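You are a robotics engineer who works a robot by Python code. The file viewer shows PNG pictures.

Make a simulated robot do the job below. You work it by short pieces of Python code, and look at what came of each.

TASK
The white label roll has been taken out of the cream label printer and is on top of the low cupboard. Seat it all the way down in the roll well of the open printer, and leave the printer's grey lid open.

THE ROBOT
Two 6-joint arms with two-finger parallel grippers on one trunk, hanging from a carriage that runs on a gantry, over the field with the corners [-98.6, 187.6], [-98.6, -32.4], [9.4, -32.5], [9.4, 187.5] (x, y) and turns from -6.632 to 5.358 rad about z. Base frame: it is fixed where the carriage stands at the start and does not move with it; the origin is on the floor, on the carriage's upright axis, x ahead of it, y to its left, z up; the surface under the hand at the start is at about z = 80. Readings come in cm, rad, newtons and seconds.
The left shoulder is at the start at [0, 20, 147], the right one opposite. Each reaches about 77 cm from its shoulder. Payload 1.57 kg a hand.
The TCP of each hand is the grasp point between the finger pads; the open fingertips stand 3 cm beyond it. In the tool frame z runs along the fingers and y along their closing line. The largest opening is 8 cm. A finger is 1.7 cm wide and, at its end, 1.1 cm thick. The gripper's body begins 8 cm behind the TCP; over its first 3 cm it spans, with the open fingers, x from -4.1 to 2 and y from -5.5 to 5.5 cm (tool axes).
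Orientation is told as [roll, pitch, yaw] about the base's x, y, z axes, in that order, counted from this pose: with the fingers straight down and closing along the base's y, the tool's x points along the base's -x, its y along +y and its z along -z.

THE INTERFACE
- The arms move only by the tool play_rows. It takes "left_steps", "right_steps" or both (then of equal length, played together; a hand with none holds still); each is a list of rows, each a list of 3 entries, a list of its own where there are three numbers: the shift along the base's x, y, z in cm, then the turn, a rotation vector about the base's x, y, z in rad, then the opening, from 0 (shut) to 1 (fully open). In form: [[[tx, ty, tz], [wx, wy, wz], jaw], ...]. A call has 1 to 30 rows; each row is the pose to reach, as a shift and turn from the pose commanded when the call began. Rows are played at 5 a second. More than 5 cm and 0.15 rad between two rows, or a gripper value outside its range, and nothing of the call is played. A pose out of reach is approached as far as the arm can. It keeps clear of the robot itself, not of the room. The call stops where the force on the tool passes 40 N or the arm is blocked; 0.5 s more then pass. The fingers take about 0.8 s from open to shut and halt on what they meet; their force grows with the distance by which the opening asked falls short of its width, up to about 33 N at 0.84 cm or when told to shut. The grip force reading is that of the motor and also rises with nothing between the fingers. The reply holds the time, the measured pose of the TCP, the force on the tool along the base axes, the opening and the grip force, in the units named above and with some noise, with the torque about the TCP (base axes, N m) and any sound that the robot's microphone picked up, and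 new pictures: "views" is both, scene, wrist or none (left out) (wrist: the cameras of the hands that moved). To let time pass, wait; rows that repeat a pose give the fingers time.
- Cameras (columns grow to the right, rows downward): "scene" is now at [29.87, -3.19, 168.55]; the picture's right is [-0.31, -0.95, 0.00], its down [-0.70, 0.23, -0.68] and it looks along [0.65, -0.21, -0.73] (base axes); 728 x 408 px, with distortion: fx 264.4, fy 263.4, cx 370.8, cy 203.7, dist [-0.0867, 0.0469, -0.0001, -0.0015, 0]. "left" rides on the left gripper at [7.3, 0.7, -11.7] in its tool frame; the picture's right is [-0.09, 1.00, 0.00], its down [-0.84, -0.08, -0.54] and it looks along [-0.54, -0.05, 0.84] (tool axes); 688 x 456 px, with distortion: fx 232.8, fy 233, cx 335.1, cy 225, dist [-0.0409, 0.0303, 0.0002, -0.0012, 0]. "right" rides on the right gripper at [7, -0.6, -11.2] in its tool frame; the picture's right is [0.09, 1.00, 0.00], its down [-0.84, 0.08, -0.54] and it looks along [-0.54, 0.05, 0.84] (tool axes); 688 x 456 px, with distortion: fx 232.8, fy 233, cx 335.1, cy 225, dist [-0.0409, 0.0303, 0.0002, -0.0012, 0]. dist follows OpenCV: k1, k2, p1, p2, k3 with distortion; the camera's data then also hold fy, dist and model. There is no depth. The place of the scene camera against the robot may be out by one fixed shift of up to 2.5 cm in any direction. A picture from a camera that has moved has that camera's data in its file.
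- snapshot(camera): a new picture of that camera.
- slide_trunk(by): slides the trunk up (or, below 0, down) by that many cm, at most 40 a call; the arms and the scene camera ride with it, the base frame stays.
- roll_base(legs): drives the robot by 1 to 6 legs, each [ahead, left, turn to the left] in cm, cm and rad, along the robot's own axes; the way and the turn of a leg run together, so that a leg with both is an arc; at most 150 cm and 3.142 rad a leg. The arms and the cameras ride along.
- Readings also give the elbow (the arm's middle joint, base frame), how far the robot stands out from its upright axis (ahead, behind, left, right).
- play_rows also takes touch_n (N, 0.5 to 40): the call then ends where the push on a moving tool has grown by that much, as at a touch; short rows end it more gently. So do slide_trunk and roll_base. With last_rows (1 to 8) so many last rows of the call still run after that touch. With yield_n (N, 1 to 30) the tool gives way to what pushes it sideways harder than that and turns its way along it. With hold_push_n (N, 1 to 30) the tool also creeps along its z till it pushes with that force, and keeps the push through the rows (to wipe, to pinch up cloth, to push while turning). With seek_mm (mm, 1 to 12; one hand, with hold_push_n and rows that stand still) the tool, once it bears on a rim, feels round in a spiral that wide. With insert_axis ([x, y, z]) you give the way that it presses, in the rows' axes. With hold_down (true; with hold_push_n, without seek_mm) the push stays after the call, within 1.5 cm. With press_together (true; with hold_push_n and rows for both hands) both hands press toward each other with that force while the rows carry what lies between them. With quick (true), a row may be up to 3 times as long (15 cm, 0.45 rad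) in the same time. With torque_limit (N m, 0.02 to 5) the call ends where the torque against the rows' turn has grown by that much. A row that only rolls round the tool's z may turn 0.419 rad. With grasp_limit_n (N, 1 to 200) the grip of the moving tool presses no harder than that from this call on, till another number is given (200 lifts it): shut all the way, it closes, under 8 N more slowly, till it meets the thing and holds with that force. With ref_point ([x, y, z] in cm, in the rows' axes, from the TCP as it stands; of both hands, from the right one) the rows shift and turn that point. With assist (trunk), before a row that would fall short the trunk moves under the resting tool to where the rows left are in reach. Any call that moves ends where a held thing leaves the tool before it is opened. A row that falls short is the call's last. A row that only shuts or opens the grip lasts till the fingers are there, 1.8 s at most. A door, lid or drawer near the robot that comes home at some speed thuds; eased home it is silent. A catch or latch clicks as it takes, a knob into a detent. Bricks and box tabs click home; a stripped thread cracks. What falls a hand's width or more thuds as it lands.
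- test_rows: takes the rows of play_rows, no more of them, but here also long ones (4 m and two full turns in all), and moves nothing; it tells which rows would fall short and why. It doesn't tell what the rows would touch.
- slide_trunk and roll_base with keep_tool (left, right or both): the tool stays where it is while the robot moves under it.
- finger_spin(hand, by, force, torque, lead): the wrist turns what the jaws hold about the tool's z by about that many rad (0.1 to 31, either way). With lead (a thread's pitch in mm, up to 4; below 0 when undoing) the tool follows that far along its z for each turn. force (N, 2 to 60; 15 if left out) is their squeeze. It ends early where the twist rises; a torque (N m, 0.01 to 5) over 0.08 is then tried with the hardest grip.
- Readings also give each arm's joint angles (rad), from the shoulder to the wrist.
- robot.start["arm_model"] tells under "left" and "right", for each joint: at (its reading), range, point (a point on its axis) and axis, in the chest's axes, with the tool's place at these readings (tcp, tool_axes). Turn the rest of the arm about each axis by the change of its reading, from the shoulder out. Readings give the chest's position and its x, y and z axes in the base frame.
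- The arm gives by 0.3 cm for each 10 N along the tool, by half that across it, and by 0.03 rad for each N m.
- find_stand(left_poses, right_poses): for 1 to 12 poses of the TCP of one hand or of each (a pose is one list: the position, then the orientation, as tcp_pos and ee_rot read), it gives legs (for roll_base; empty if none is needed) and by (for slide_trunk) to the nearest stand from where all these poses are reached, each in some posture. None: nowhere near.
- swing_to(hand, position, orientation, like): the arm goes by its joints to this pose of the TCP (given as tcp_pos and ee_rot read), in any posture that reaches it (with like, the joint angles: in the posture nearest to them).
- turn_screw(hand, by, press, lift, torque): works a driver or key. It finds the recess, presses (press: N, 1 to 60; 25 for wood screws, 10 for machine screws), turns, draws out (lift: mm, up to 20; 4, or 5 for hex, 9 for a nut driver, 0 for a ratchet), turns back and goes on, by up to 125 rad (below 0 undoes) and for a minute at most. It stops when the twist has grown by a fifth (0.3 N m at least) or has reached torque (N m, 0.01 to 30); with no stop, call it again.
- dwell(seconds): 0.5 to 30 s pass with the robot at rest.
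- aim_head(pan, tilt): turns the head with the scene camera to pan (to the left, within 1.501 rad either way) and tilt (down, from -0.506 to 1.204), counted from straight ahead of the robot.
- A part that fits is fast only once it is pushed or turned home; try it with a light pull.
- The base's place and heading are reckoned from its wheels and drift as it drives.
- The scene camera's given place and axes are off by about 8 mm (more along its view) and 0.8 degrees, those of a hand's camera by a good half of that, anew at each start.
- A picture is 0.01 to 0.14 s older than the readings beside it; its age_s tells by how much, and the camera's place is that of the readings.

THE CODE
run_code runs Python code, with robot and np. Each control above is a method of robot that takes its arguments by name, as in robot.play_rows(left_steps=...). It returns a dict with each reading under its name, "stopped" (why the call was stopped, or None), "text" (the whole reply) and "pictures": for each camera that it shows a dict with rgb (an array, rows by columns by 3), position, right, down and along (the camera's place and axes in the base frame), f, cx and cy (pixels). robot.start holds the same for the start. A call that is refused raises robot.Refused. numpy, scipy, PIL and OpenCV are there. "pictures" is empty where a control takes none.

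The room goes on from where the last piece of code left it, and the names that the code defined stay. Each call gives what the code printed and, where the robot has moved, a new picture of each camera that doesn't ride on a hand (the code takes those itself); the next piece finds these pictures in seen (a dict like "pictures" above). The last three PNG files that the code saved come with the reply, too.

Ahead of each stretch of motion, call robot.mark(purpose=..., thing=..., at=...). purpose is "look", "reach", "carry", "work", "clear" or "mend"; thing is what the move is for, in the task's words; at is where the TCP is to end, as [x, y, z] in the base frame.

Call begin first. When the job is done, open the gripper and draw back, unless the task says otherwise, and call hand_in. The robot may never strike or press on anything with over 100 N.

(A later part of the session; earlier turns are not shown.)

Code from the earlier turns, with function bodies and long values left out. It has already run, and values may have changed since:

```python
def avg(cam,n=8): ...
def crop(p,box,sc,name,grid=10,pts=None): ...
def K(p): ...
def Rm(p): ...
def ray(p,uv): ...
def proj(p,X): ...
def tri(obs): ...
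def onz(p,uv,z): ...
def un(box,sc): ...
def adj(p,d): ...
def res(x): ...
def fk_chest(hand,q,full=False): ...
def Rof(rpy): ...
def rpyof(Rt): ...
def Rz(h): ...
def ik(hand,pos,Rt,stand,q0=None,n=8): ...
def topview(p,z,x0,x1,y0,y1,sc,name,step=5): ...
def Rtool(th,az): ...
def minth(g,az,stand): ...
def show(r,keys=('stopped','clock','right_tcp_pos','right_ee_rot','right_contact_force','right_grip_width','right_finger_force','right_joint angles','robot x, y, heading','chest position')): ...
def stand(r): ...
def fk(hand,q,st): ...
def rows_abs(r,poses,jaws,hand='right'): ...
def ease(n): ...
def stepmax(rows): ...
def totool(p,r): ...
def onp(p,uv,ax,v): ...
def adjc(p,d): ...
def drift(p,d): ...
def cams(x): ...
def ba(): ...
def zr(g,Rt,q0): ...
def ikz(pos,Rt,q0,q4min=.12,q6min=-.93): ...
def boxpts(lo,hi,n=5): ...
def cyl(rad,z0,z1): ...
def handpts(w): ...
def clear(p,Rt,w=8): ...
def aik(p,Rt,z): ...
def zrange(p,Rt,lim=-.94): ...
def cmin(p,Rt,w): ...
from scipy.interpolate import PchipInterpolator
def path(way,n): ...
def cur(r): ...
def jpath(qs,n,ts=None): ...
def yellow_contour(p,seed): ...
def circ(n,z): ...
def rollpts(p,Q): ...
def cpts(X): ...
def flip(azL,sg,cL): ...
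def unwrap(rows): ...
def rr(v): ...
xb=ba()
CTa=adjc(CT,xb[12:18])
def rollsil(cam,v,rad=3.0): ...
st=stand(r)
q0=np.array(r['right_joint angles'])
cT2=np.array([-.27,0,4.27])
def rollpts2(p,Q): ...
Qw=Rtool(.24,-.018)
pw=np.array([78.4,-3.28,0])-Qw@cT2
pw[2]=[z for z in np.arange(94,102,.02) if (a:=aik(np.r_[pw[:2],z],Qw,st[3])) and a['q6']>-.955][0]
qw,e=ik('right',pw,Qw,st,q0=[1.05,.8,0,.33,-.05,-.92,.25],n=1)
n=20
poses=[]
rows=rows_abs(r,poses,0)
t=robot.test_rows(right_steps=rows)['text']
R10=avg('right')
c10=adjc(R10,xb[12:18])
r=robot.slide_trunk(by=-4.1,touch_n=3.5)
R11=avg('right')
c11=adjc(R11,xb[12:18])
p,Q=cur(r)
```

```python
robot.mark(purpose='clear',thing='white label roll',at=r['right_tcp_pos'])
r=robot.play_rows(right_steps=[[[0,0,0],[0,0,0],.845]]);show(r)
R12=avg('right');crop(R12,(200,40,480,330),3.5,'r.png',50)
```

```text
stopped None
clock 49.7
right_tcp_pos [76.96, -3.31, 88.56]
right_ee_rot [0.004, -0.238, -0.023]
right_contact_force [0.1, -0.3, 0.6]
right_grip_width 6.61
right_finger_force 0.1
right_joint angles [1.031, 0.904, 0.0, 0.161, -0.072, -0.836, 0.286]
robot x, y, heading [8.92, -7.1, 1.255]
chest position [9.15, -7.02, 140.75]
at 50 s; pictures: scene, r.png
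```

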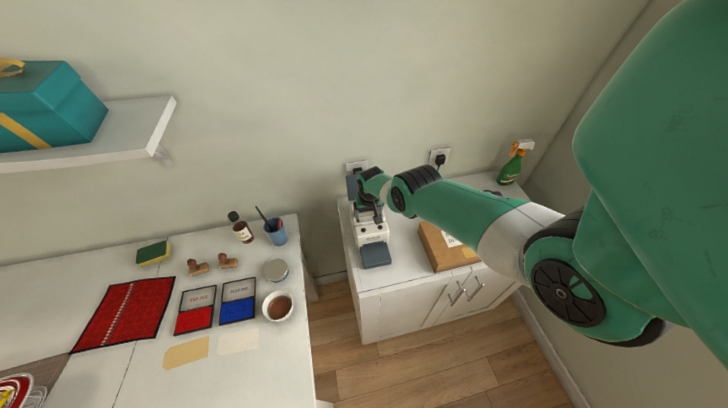

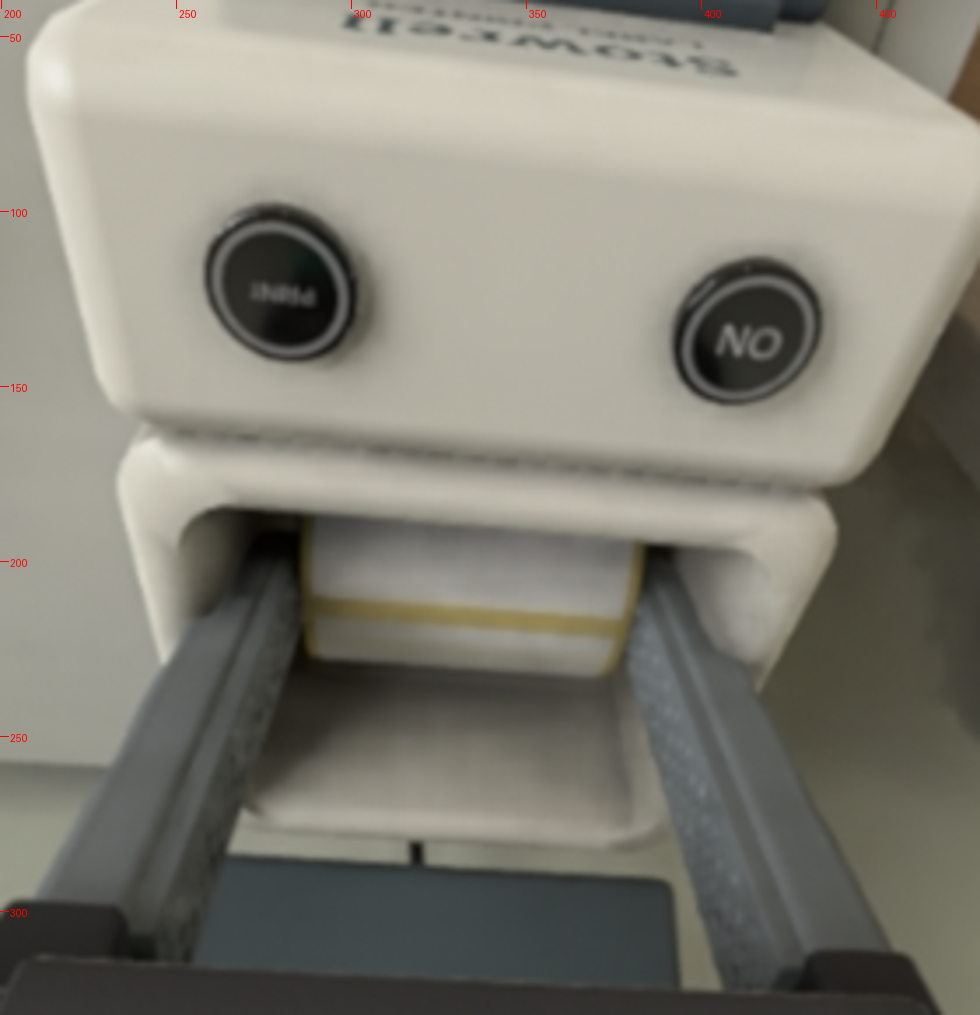

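```python
robot.mark(purpose='clear',thing='white label roll',at=[77,-3.3,93.1])
r=robot.slide_trunk(by=4.5,touch_n=4);show(r)
R13=avg('right');crop(R13,(200,40,480,330),3.5,'r.png',50)
topview(adjc(R13,xb[12:18]),88.1,68,84,-13,6,50,'a.png',1)
```

```text
stopped the force on the tool changed by as much as was asked; the commanded pose is now the measured one
clock 51.2
right_tcp_pos [76.94, -3.32, 88.57]
right_ee_rot [0.004, -0.236, -0.023]
right_contact_force [0.0, 0.2, -1.3]
right_grip_width 6.57
right_finger_force 0.2
right_joint angles [1.031, 0.909, 0.0, 0.15, -0.073, -0.829, 0.286]
robot x, y, heading [8.92, -7.1, 1.255]
chest position [9.15, -7.02, 140.75]
at 51 s; pictures: scene, r.png, a.png
```

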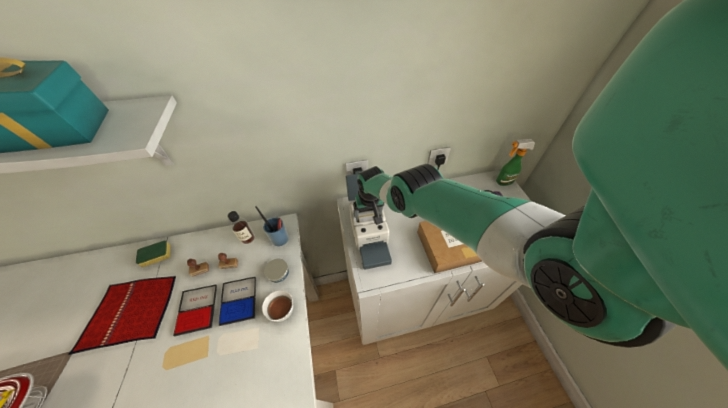

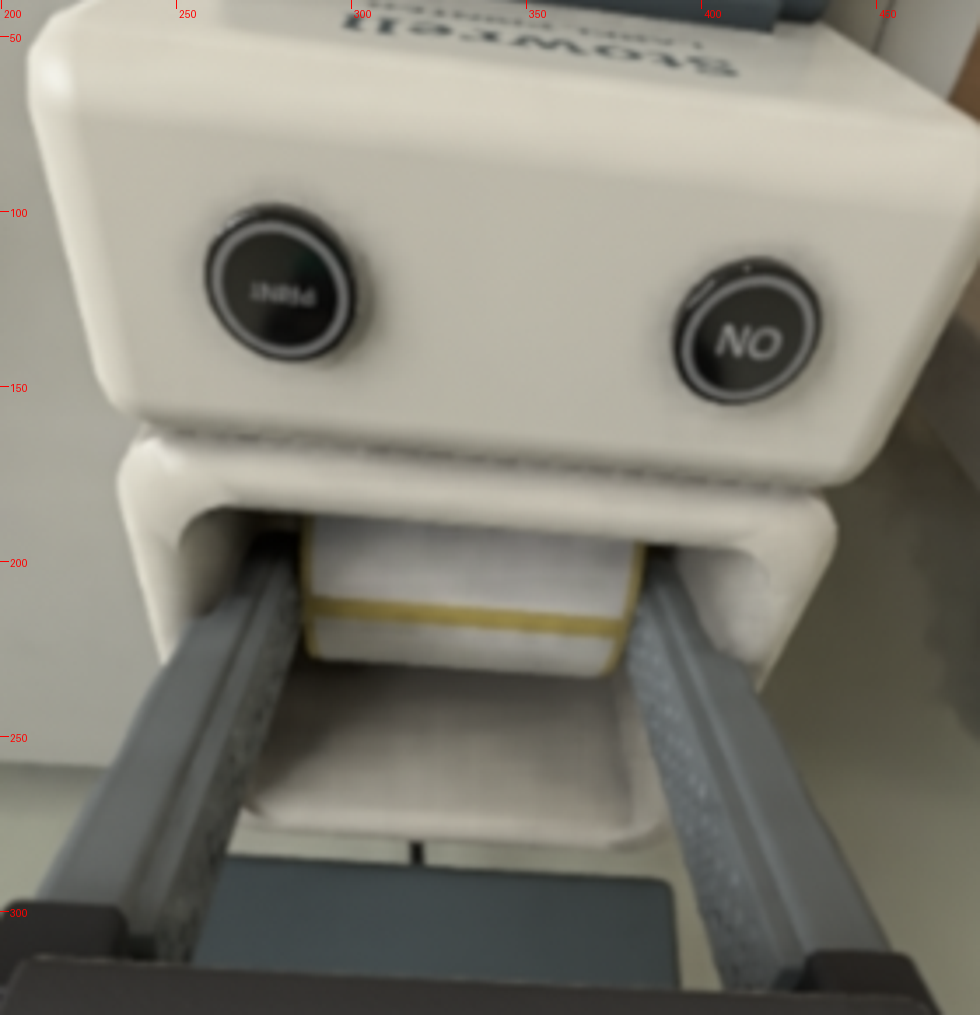

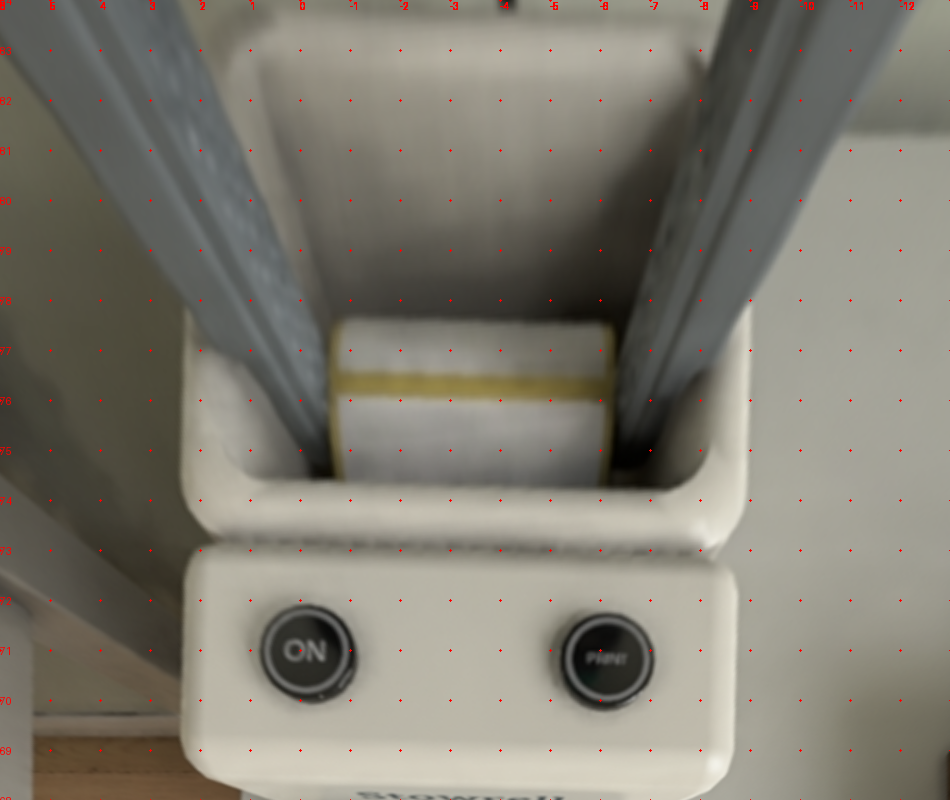

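```python
robot.mark(purpose='clear',thing='white label roll',at=[77,-3.3,93.1])
r=robot.slide_trunk(by=4.5,touch_n=6);show(r)
R13=avg('right');crop(R13,(200,40,480,330),3.5,'r.png',50)
topview(adjc(R13,xb[12:18]),88.1,68,84,-13,6,50,'a.png',1)
```

```text
stopped the force on the tool changed by as much as was asked; the commanded pose is now the measured one
clock 52.3
right_tcp_pos [76.88, -3.46, 88.5]
right_ee_rot [0.002, -0.236, -0.023]
right_contact_force [-2.9, -0.2, 0.0]
right_grip_width 6.57
right_finger_force 0.0
right_joint angles [1.033, 0.904, 0.0, 0.155, -0.073, -0.833, 0.286]
robot x, y, heading [8.92, -7.1, 1.255]
chest position [9.08, -7.08, 141.11]
at 52 s; pictures: scene, r.png, a.png
```

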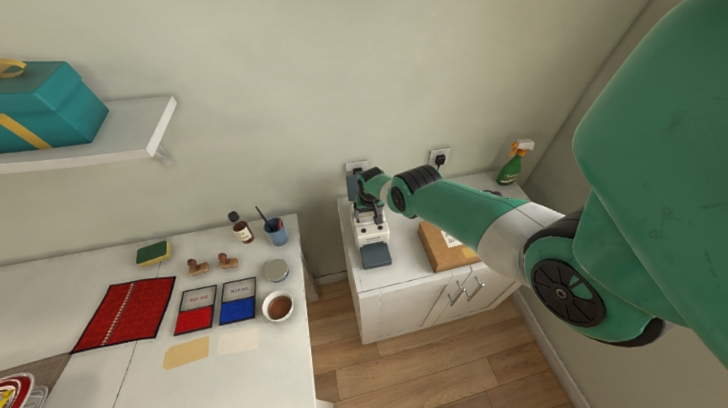

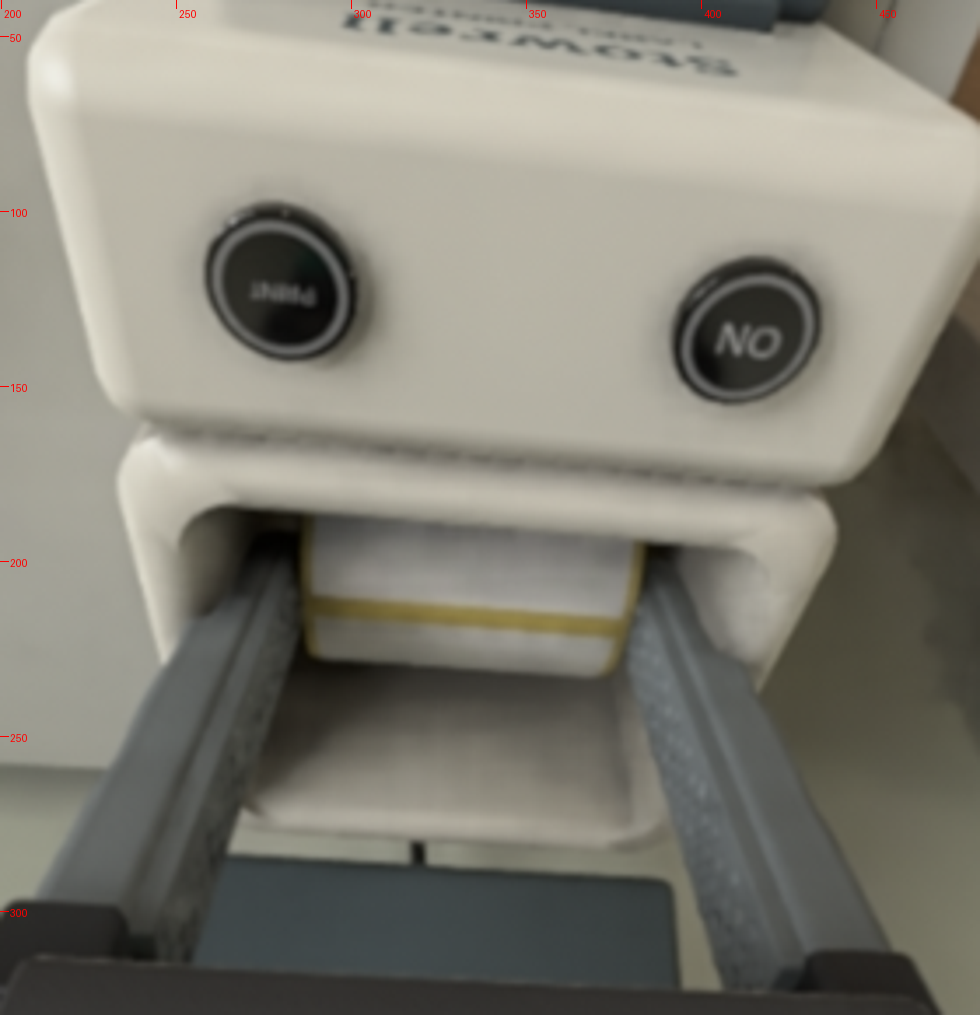

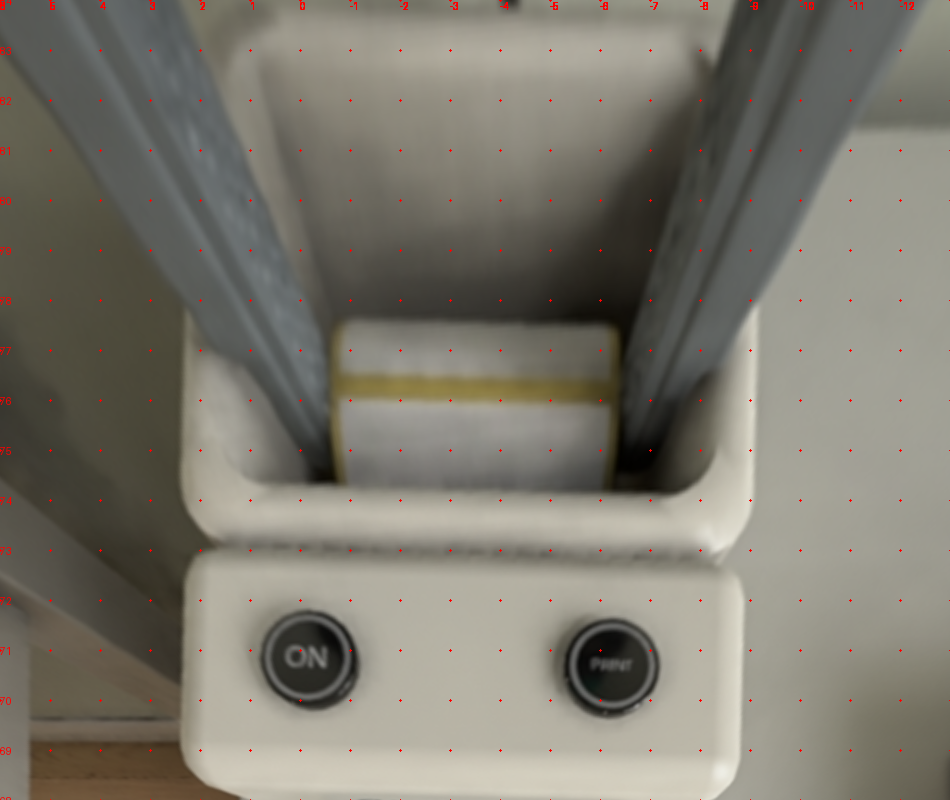

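```python
robot.mark(purpose='mend',thing='fingers in the roll well',at=r['right_tcp_pos'])
r=robot.play_rows(right_steps=[[[0,0,0],[0,0,0],.807]]);show(r);print(r['text'][-300:])
R14=avg('right');crop(R14,(200,40,480,330),3.5,'r.png',50)
```

```text
stopped None
clock 52.9
right_tcp_pos [76.92, -3.46, 88.52]
right_ee_rot [0.002, -0.236, -0.023]
right_contact_force [-0.2, 0.1, -1.0]
right_grip_width 6.4
right_finger_force 3.7
right_joint angles [1.031, 0.909, 0.0, 0.145, -0.073, -0.826, 0.286]
robot x, y, heading [8.93, -7.1, 1.255]
chest position [9.11, -7.08, 141.1]
ool's z of: [2.618, -3.316]
trunk travel left (down, up): [-48.9, 14.7]
robot x, y, heading: [8.93, -7.1, 1.255]
stands out: [54.9, 9.4, 26.3, 66.0]
chest position: [9.11, -7.08, 141.1]
chest axes: [[0.3103, 0.9506, 0.0], [-0.9506, 0.3103, 0.0001], [0.0001, 0.0, 1.0]]
head pan, tilt: [-1.497, 0.881]
at 53 s; pictures: scene, r.png
```

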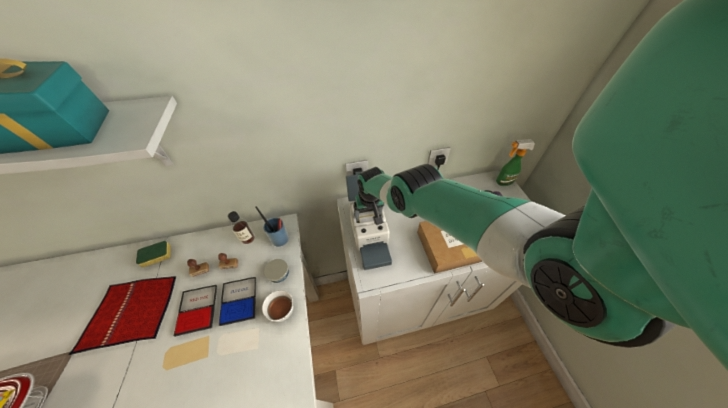

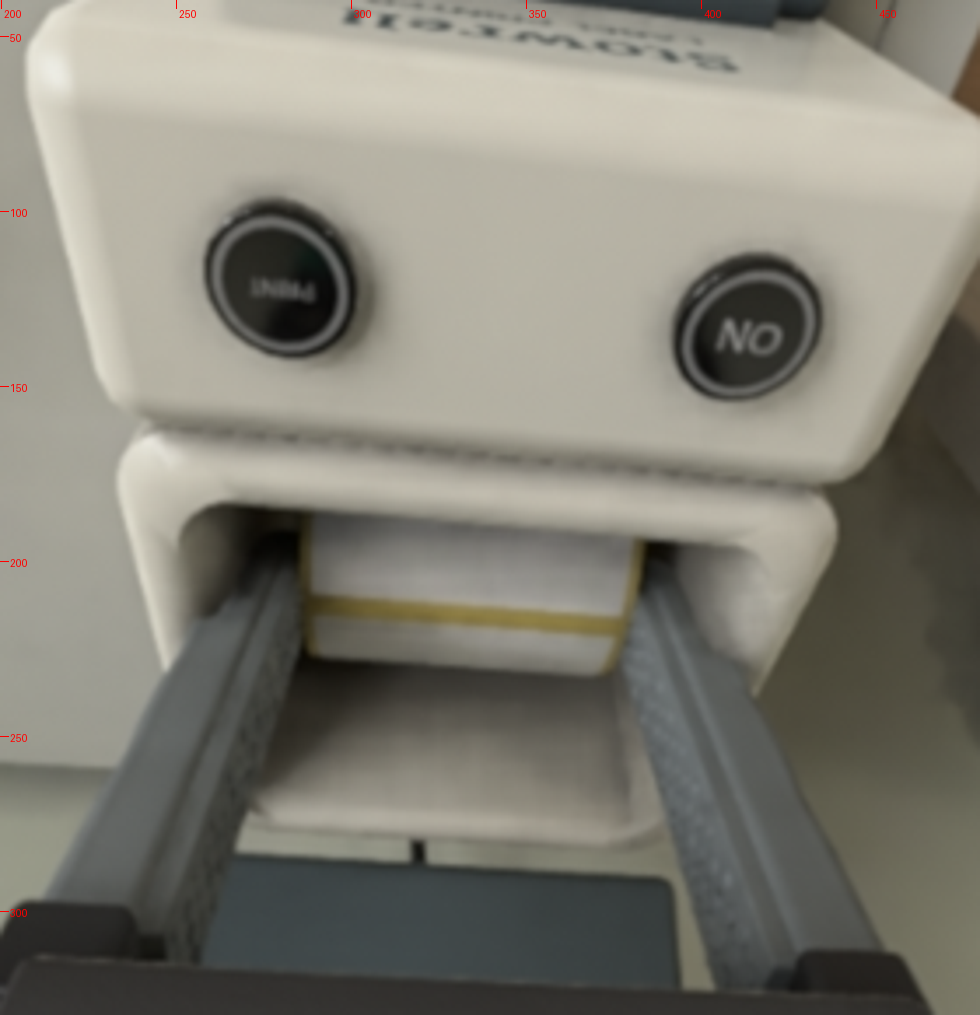

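```python
r=robot.play_rows(right_steps=[[[0,0,0],[0,0,0],5.95/8],[[0,0,0],[0,0,0],6.49/8]]);show(r);print([l for l in r['text'].split('\n') if not l.startswith(('left','right_'))])
R14=avg('right');crop(R14,(200,40,480,330),3.5,'r.png',50)
```

```text
stopped None
clock 54.1
right_tcp_pos [76.92, -3.46, 88.52]
right_ee_rot [0.004, -0.236, -0.023]
right_contact_force [0.1, 0.1, -0.3]
right_grip_width 6.46
right_finger_force 0.0
right_joint angles [1.033, 0.909, 0.0, 0.145, -0.073, -0.826, 0.286]
robot x, y, heading [8.92, -7.1, 1.255]
chest position [9.11, -7.08, 141.1]
['clock: 54.1', "right joints allow a turn about the tool's z of: [2.618, -3.316]", 'trunk travel left (down, up): [-48.9, 14.7]', 'robot x, y, heading: [8.92, -7.1, 1.255]', 'stands out: [54.9, 9.4, 26.3, 66.0]', 'chest position: [9.11, -7.08, 141.1]', 'chest axes: [[0.3103, 0.9506, 0.0], [-0.9506, 0.3103, 0.0], [0.0, 0.0, 1.0]]', 'head pan, tilt: [-1.497, 0.881]']
at 54 s; pictures: scene, r.png
```

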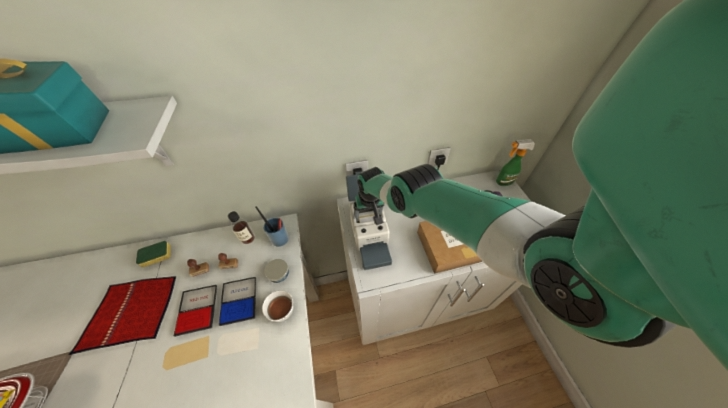

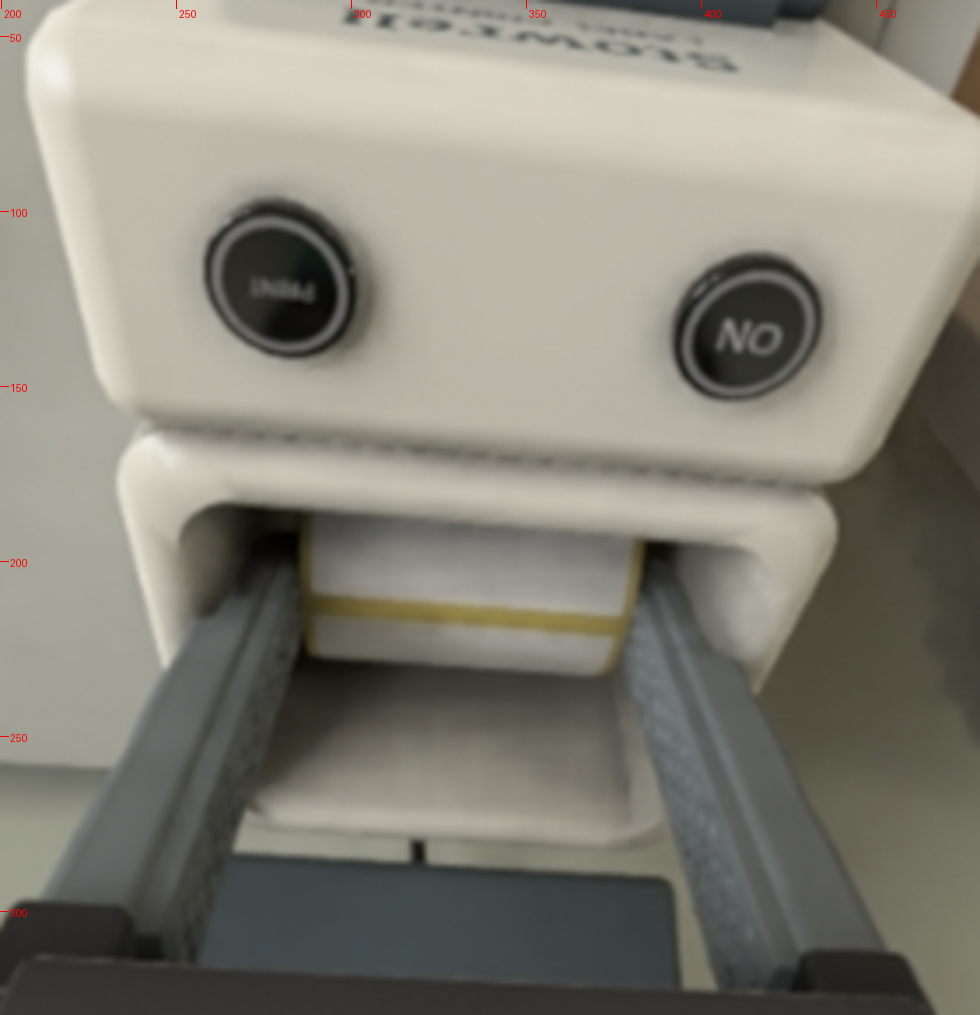

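```python
robot.mark(purpose='clear',thing='white label roll',at=[76.9,-3.4,97.5])
r=robot.slide_trunk(by=9,touch_n=6);show(r)
R15=avg('right');crop(R15,(200,0,480,330),3.2,'r.png',50)
topview(adjc(R15,xb[12:18]),88.1,68,86,-13,6,50,'a.png',1)
```

```text
stopped None
clock 60.2
right_tcp_pos [76.98, -3.39, 97.48]
right_ee_rot [0.002, -0.236, -0.023]
right_contact_force [0.0, 0.2, 0.3]
right_grip_width 6.46
right_finger_force 0.1
right_joint angles [1.031, 0.904, 0.0, 0.155, -0.073, -0.831, 0.286]
robot x, y, heading [8.92, -7.1, 1.255]
chest position [9.08, -7.09, 149.83]
at 60 s; pictures: scene, r.png, a.png
```

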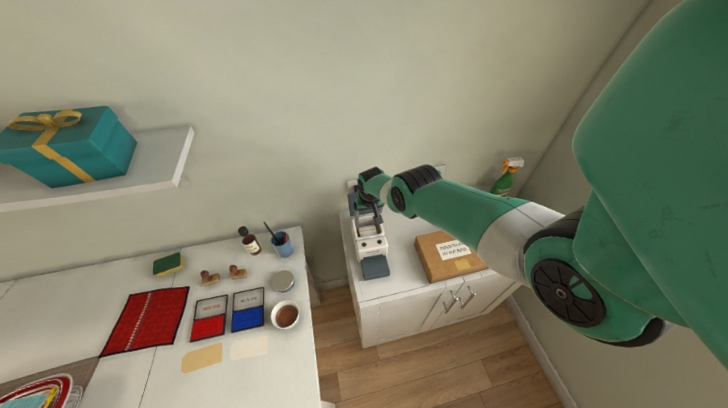

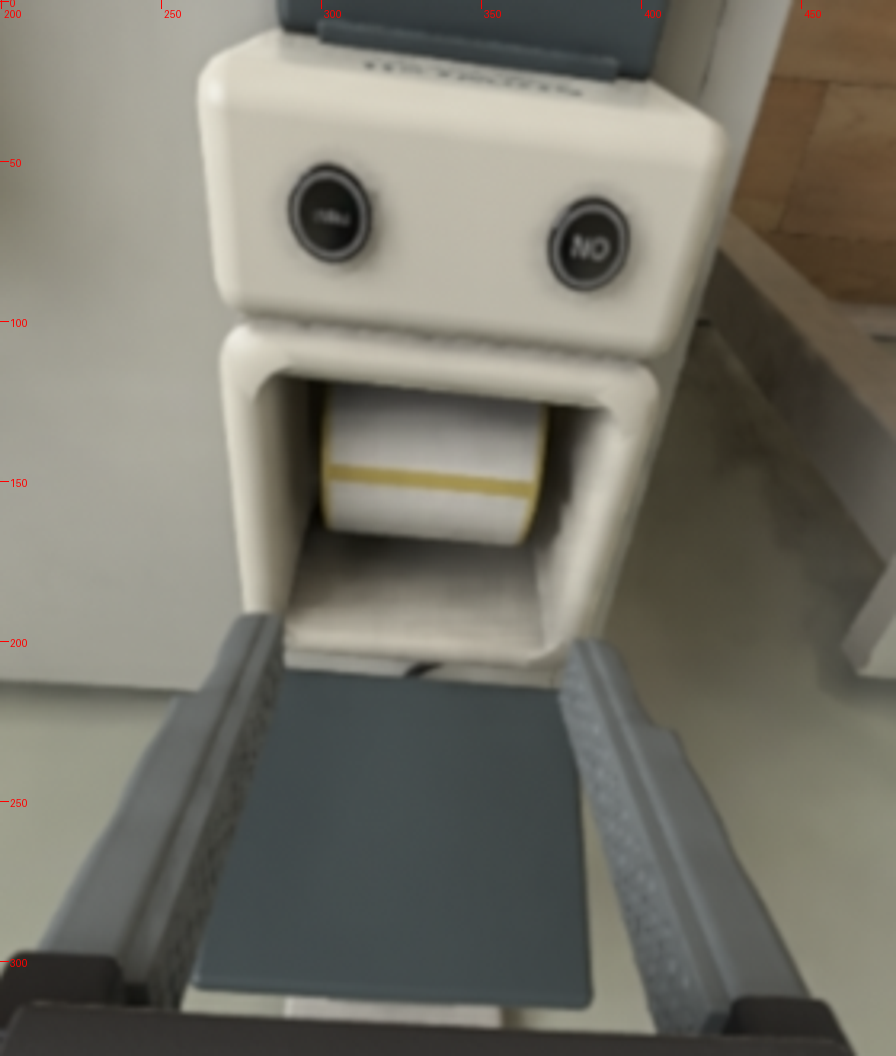

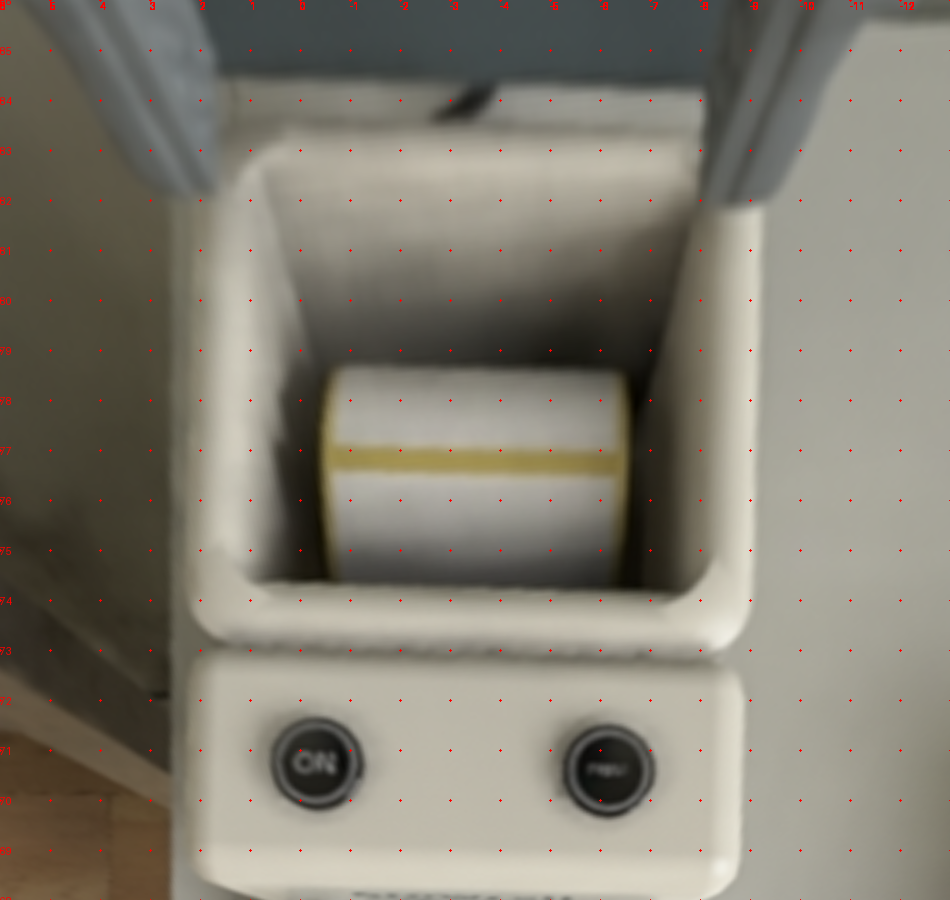

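```python
st=stand(r);q0=np.array(r['right_joint angles'])
qa,e1_=ik('right',[75.5,-9,95.6],Rtool(.52,.09),st,q0=[1.16,.4,0,.85,0,-.75,0],n=1)
qb,e2_=ik('right',[71,-12.5,96.8],Rtool(.82,.02),st,q0=[1.23,.1,0,1.35,0,-.7,0],n=1)
qc,e3_=ik('right',[61,-13.3,102],Rtool(1.08,0),st,q0=[1.25,-.2,0,1.9,0,-.6,0],n=1)
poses=jpath([q0,qa,qb,qc],14,[0,.36,.68,1]);rows=rows_abs(r,poses,1)
cl=min(cmin(p,Q,8) for p,Q in poses);t=robot.test_rows(right_steps=rows)['text'];print(e1_,e2_,e3_,stepmax(rows),cl,t)
if t.startswith('every') and cl[0]>2:
    robot.mark(purpose='clear',thing='label printer',at=poses[-1][0].tolist())
    r=robot.play_rows(right_steps=rows);show(r)
    P5=avg('scene');crop(P5,(325,165,535,305),6,'a.png',0,proj(adjc(P5,xb[:6]),xb[24:].reshape(-1,3)[1:]))
```

```text
1.2109280555619133e-10 3.698493934921749e-12 4.471975808760336e-11 (np.float64(2.5010770517278043), np.float64(0.10363992635099023)) (3.3, 'lid1', 'fing') right hand would fall short: row 3, 4, 5, 6, 7, 8, 9, 10, 11, 12, 13, 14 (row 3: joint 3 at its end (1 is at the shoulder); short by 0.9 cm and 0.052 rad; another posture of the arm reaches the last pose; with assist the robot looks for a place from which the rows are in reach)
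at 60 s; pictures: scene
```

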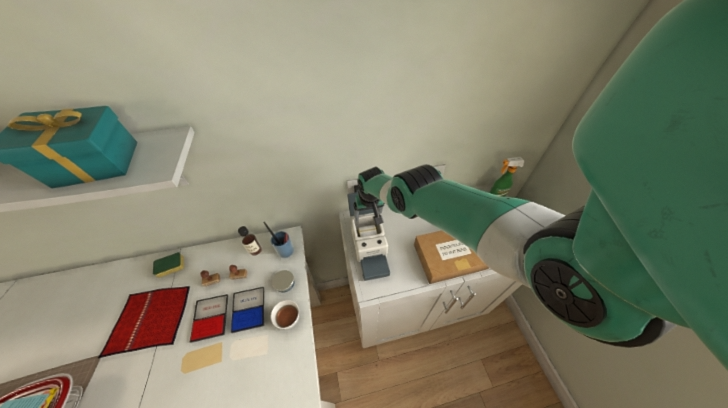

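```python
cands={}
for nm,qs,ts,n in (('a',[q0,[1.06,.26+.88-.3,0,.3,-.05,-.88,.22],qa,qb,qc],[0,.14,.42,.7,1],16),
                   ('b',[q0,[1.05,.26+.82-.26,0,.26,-.05,-.82,.24],qa,qb,qc],[0,.08,.4,.7,1],16),
                   ('c',[q0,[1.08,.3+.8-.3,0,.3,-.04,-.8,.2],qa,qb,qc],[0,.15,.42,.7,1],16),
                   ('d',[q0,qc],[0,1],14)):
    poses=jpath(qs,n,ts);rows=rows_abs(r,poses,1);t=robot.test_rows(right_steps=rows)['text'];cands[nm]=(poses,rows,t)
    print(nm,np.round(stepmax(rows),2),min(cmin(p,Q,8) for p,Q in poses),t[:150])
print(np.array([p for p,_ in cands['d'][0]]),qc)
```

```text
a [2.52 0.1 ] (3.2, 'printer', 'fing') every row is in reach
b [2.31 0.09] (2.8, 'printer', 'fing') right hand would fall short: row 5, 6, 7, 8, 9, 10, 11, 12, 13, 14, 15, 16 (row 5: joint 3 at its end (1 is at the shoulder); short by 1.2 cm and 0.08
c [2.32 0.1 ] (3.3, 'printer', 'fing') every row is in reach
d [2.68 0.08] (0.1, 'printer', 'fing') right hand would fall short: row 4, 5, 6, 7, 8, 9, 10, 11, 12, 13, 14 (row 4: joint 3 at its end (1 is at the shoulder); short by 0.6 cm and 0.035 rad
[[ 77.023  -3.784  96.423]
 [ 77.019  -4.324  95.252]
 [ 76.814  -5.008  94.063]
 [ 76.329  -5.819  93.011]
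 [ 75.516  -6.729  92.238]
 [ 74.359  -7.697  91.863]
 [ 72.885  -8.682  91.965]
 [ 71.154  -9.639  92.572]
 [ 69.256 -10.53   93.658]
 [ 67.298 -11.325  95.142]
 [ 65.391 -12.004  96.895]
 [ 63.644 -12.56   98.75 ]
 [ 62.153 -12.991 100.517]
 [ 61.    -13.3   102.   ]] [ 1.256 -0.416  0.     1.777  0.004 -0.281 -0.004]
at 60 s; pictures: scene
```

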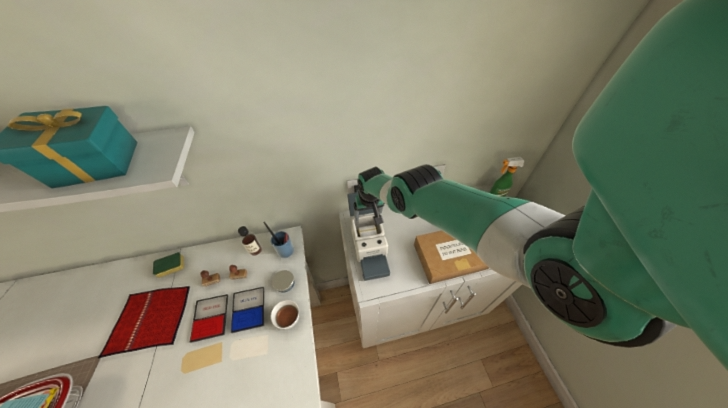

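```python
poses,rows,_=cands['a']
robot.mark(purpose='clear',thing='label printer',at=poses[-1][0].tolist())
r=robot.play_rows(right_steps=rows[:6]);print(r['right_joint angles'],r['stopped'])
if r['right_joint angles'][3]>.4 and not r['stopped']:
    r=robot.play_rows(right_steps=rows_abs(r,poses[6:],1))
show(r)
P5=avg('scene');crop(P5,(325,165,535,305),6,'a.png',0,proj(adjc(P5,xb[:6]),xb[24:].reshape(-1,3)[1:]))
```

```text
[1.087, 0.93, 0.0, 0.044, -0.038, -0.641, 0.161] None
stopped None
clock 61.7
right_tcp_pos [78.58, -5.18, 97.16]
right_ee_rot [0.023, -0.333, 0.029]
right_contact_force [0.8, 0.2, 0.4]
right_grip_width 7.95
right_finger_force 0.0
right_joint angles [1.087, 0.93, 0.0, 0.044, -0.038, -0.641, 0.161]
robot x, y, heading [8.92, -7.09, 1.255]
chest position [9.08, -7.08, 149.83]
at 62 s; pictures: scene, a.png
```

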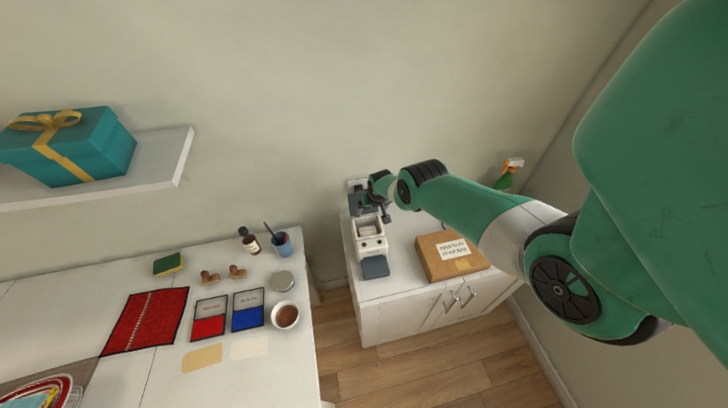

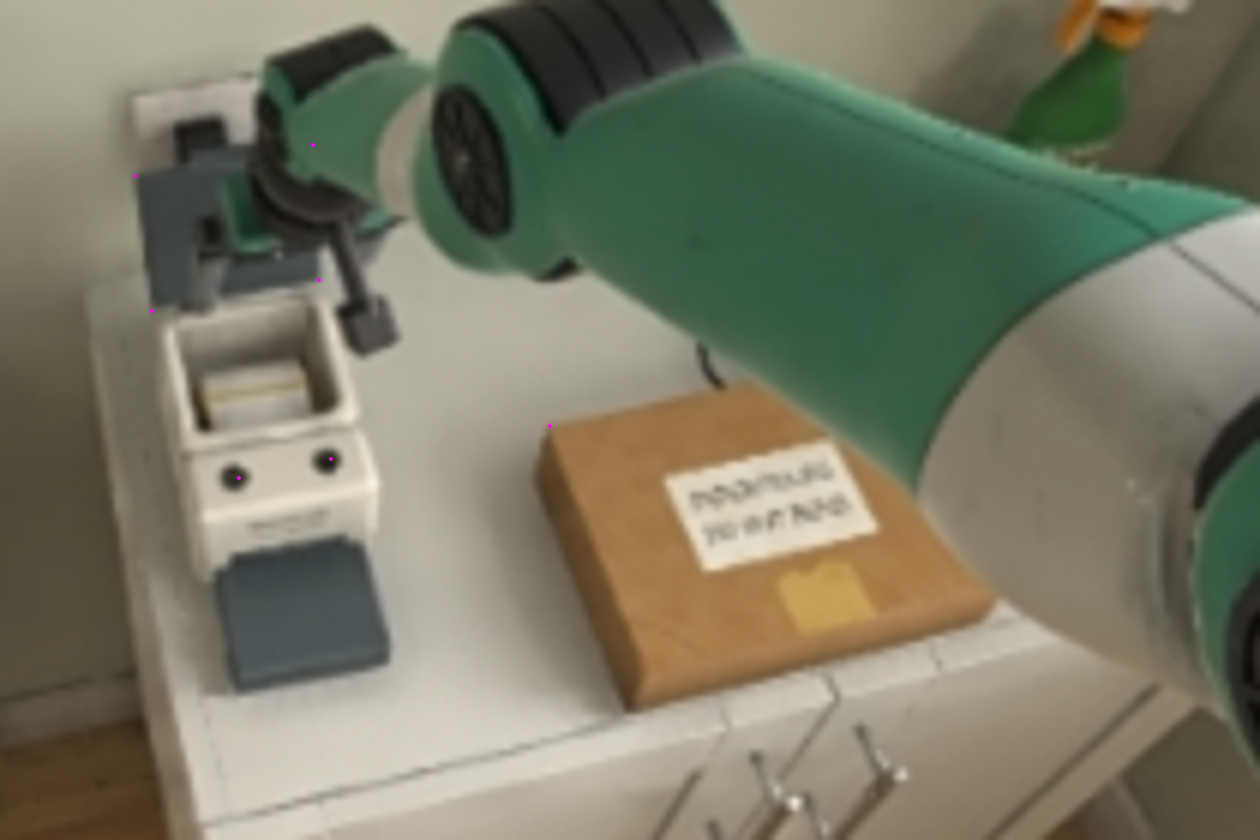

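```python
robot.mark(purpose='clear',thing='label printer',at=[58.6,-5.2,97.2])
r=robot.roll_base(legs=[[-6.2,19.0,0]]);show(r)
P6=avg('scene');crop(P6,(315,120,525,260),6,'a.png',0)
R16=avg('right');crop(R16,(0,0,688,456),2,'r.png',0)
```

```text
stopped None
clock 63.4
right_tcp_pos [58.78, -5.24, 97.13]
right_ee_rot [0.021, -0.334, 0.032]
right_contact_force [-0.3, 0.5, 0.2]
right_grip_width 7.95
right_finger_force 0.1
right_joint angles [1.087, 0.932, 0.0, 0.037, -0.04, -0.635, 0.161]
robot x, y, heading [-11.12, -7.36, 1.253]
chest position [-10.74, -7.1, 149.73]
at 63 s; pictures: scene, a.png, r.png
```

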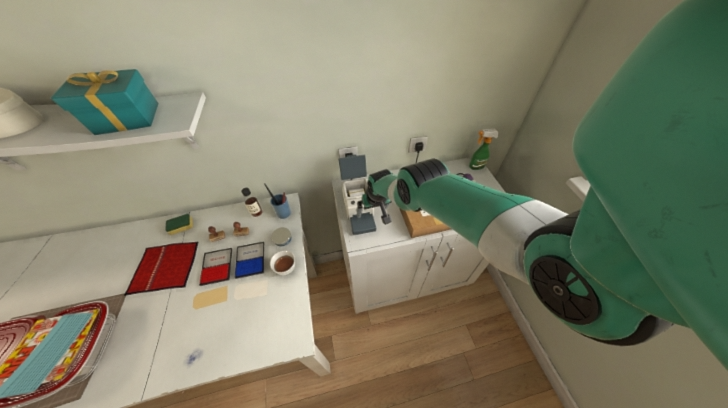

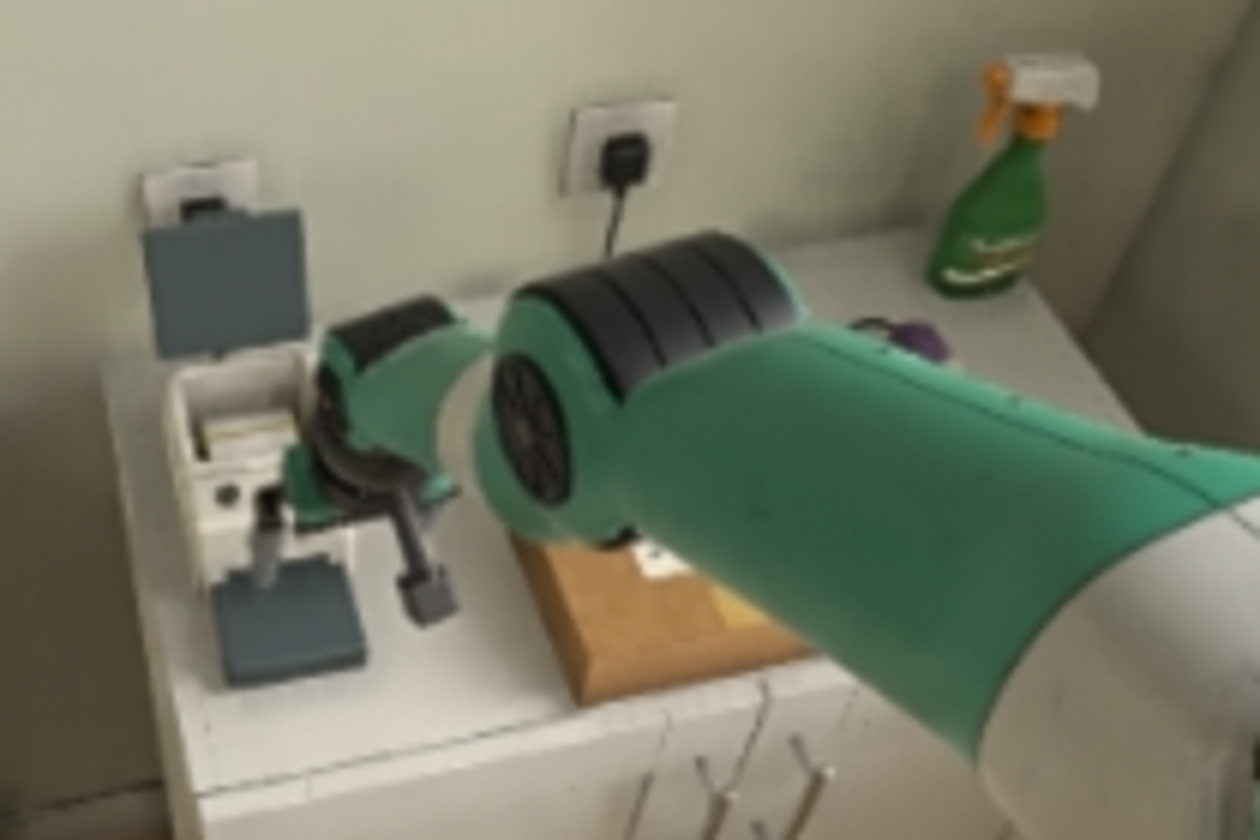

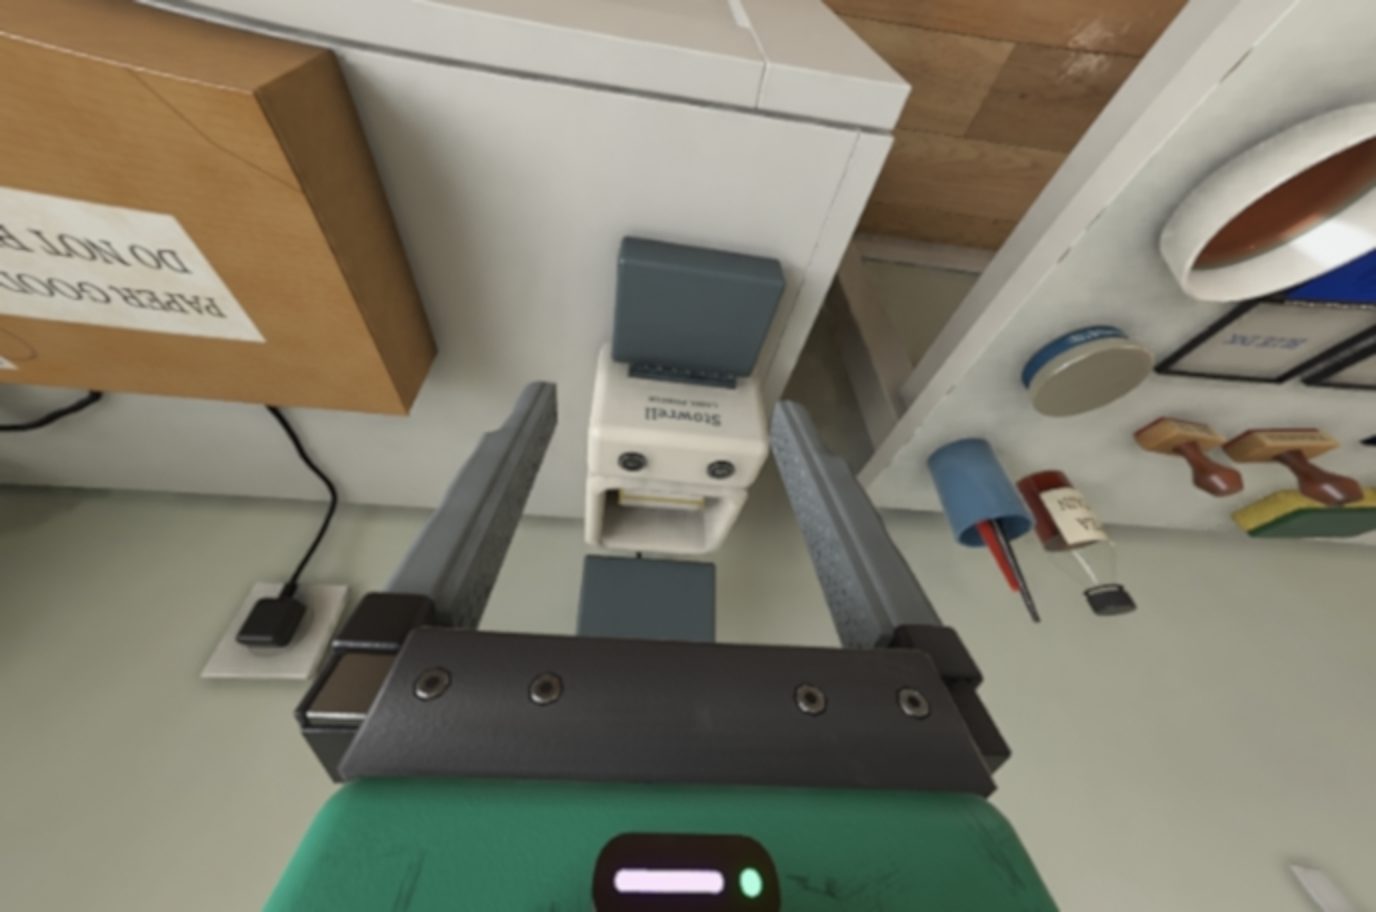

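Request:
hand_in()

```text
Handed in.
```

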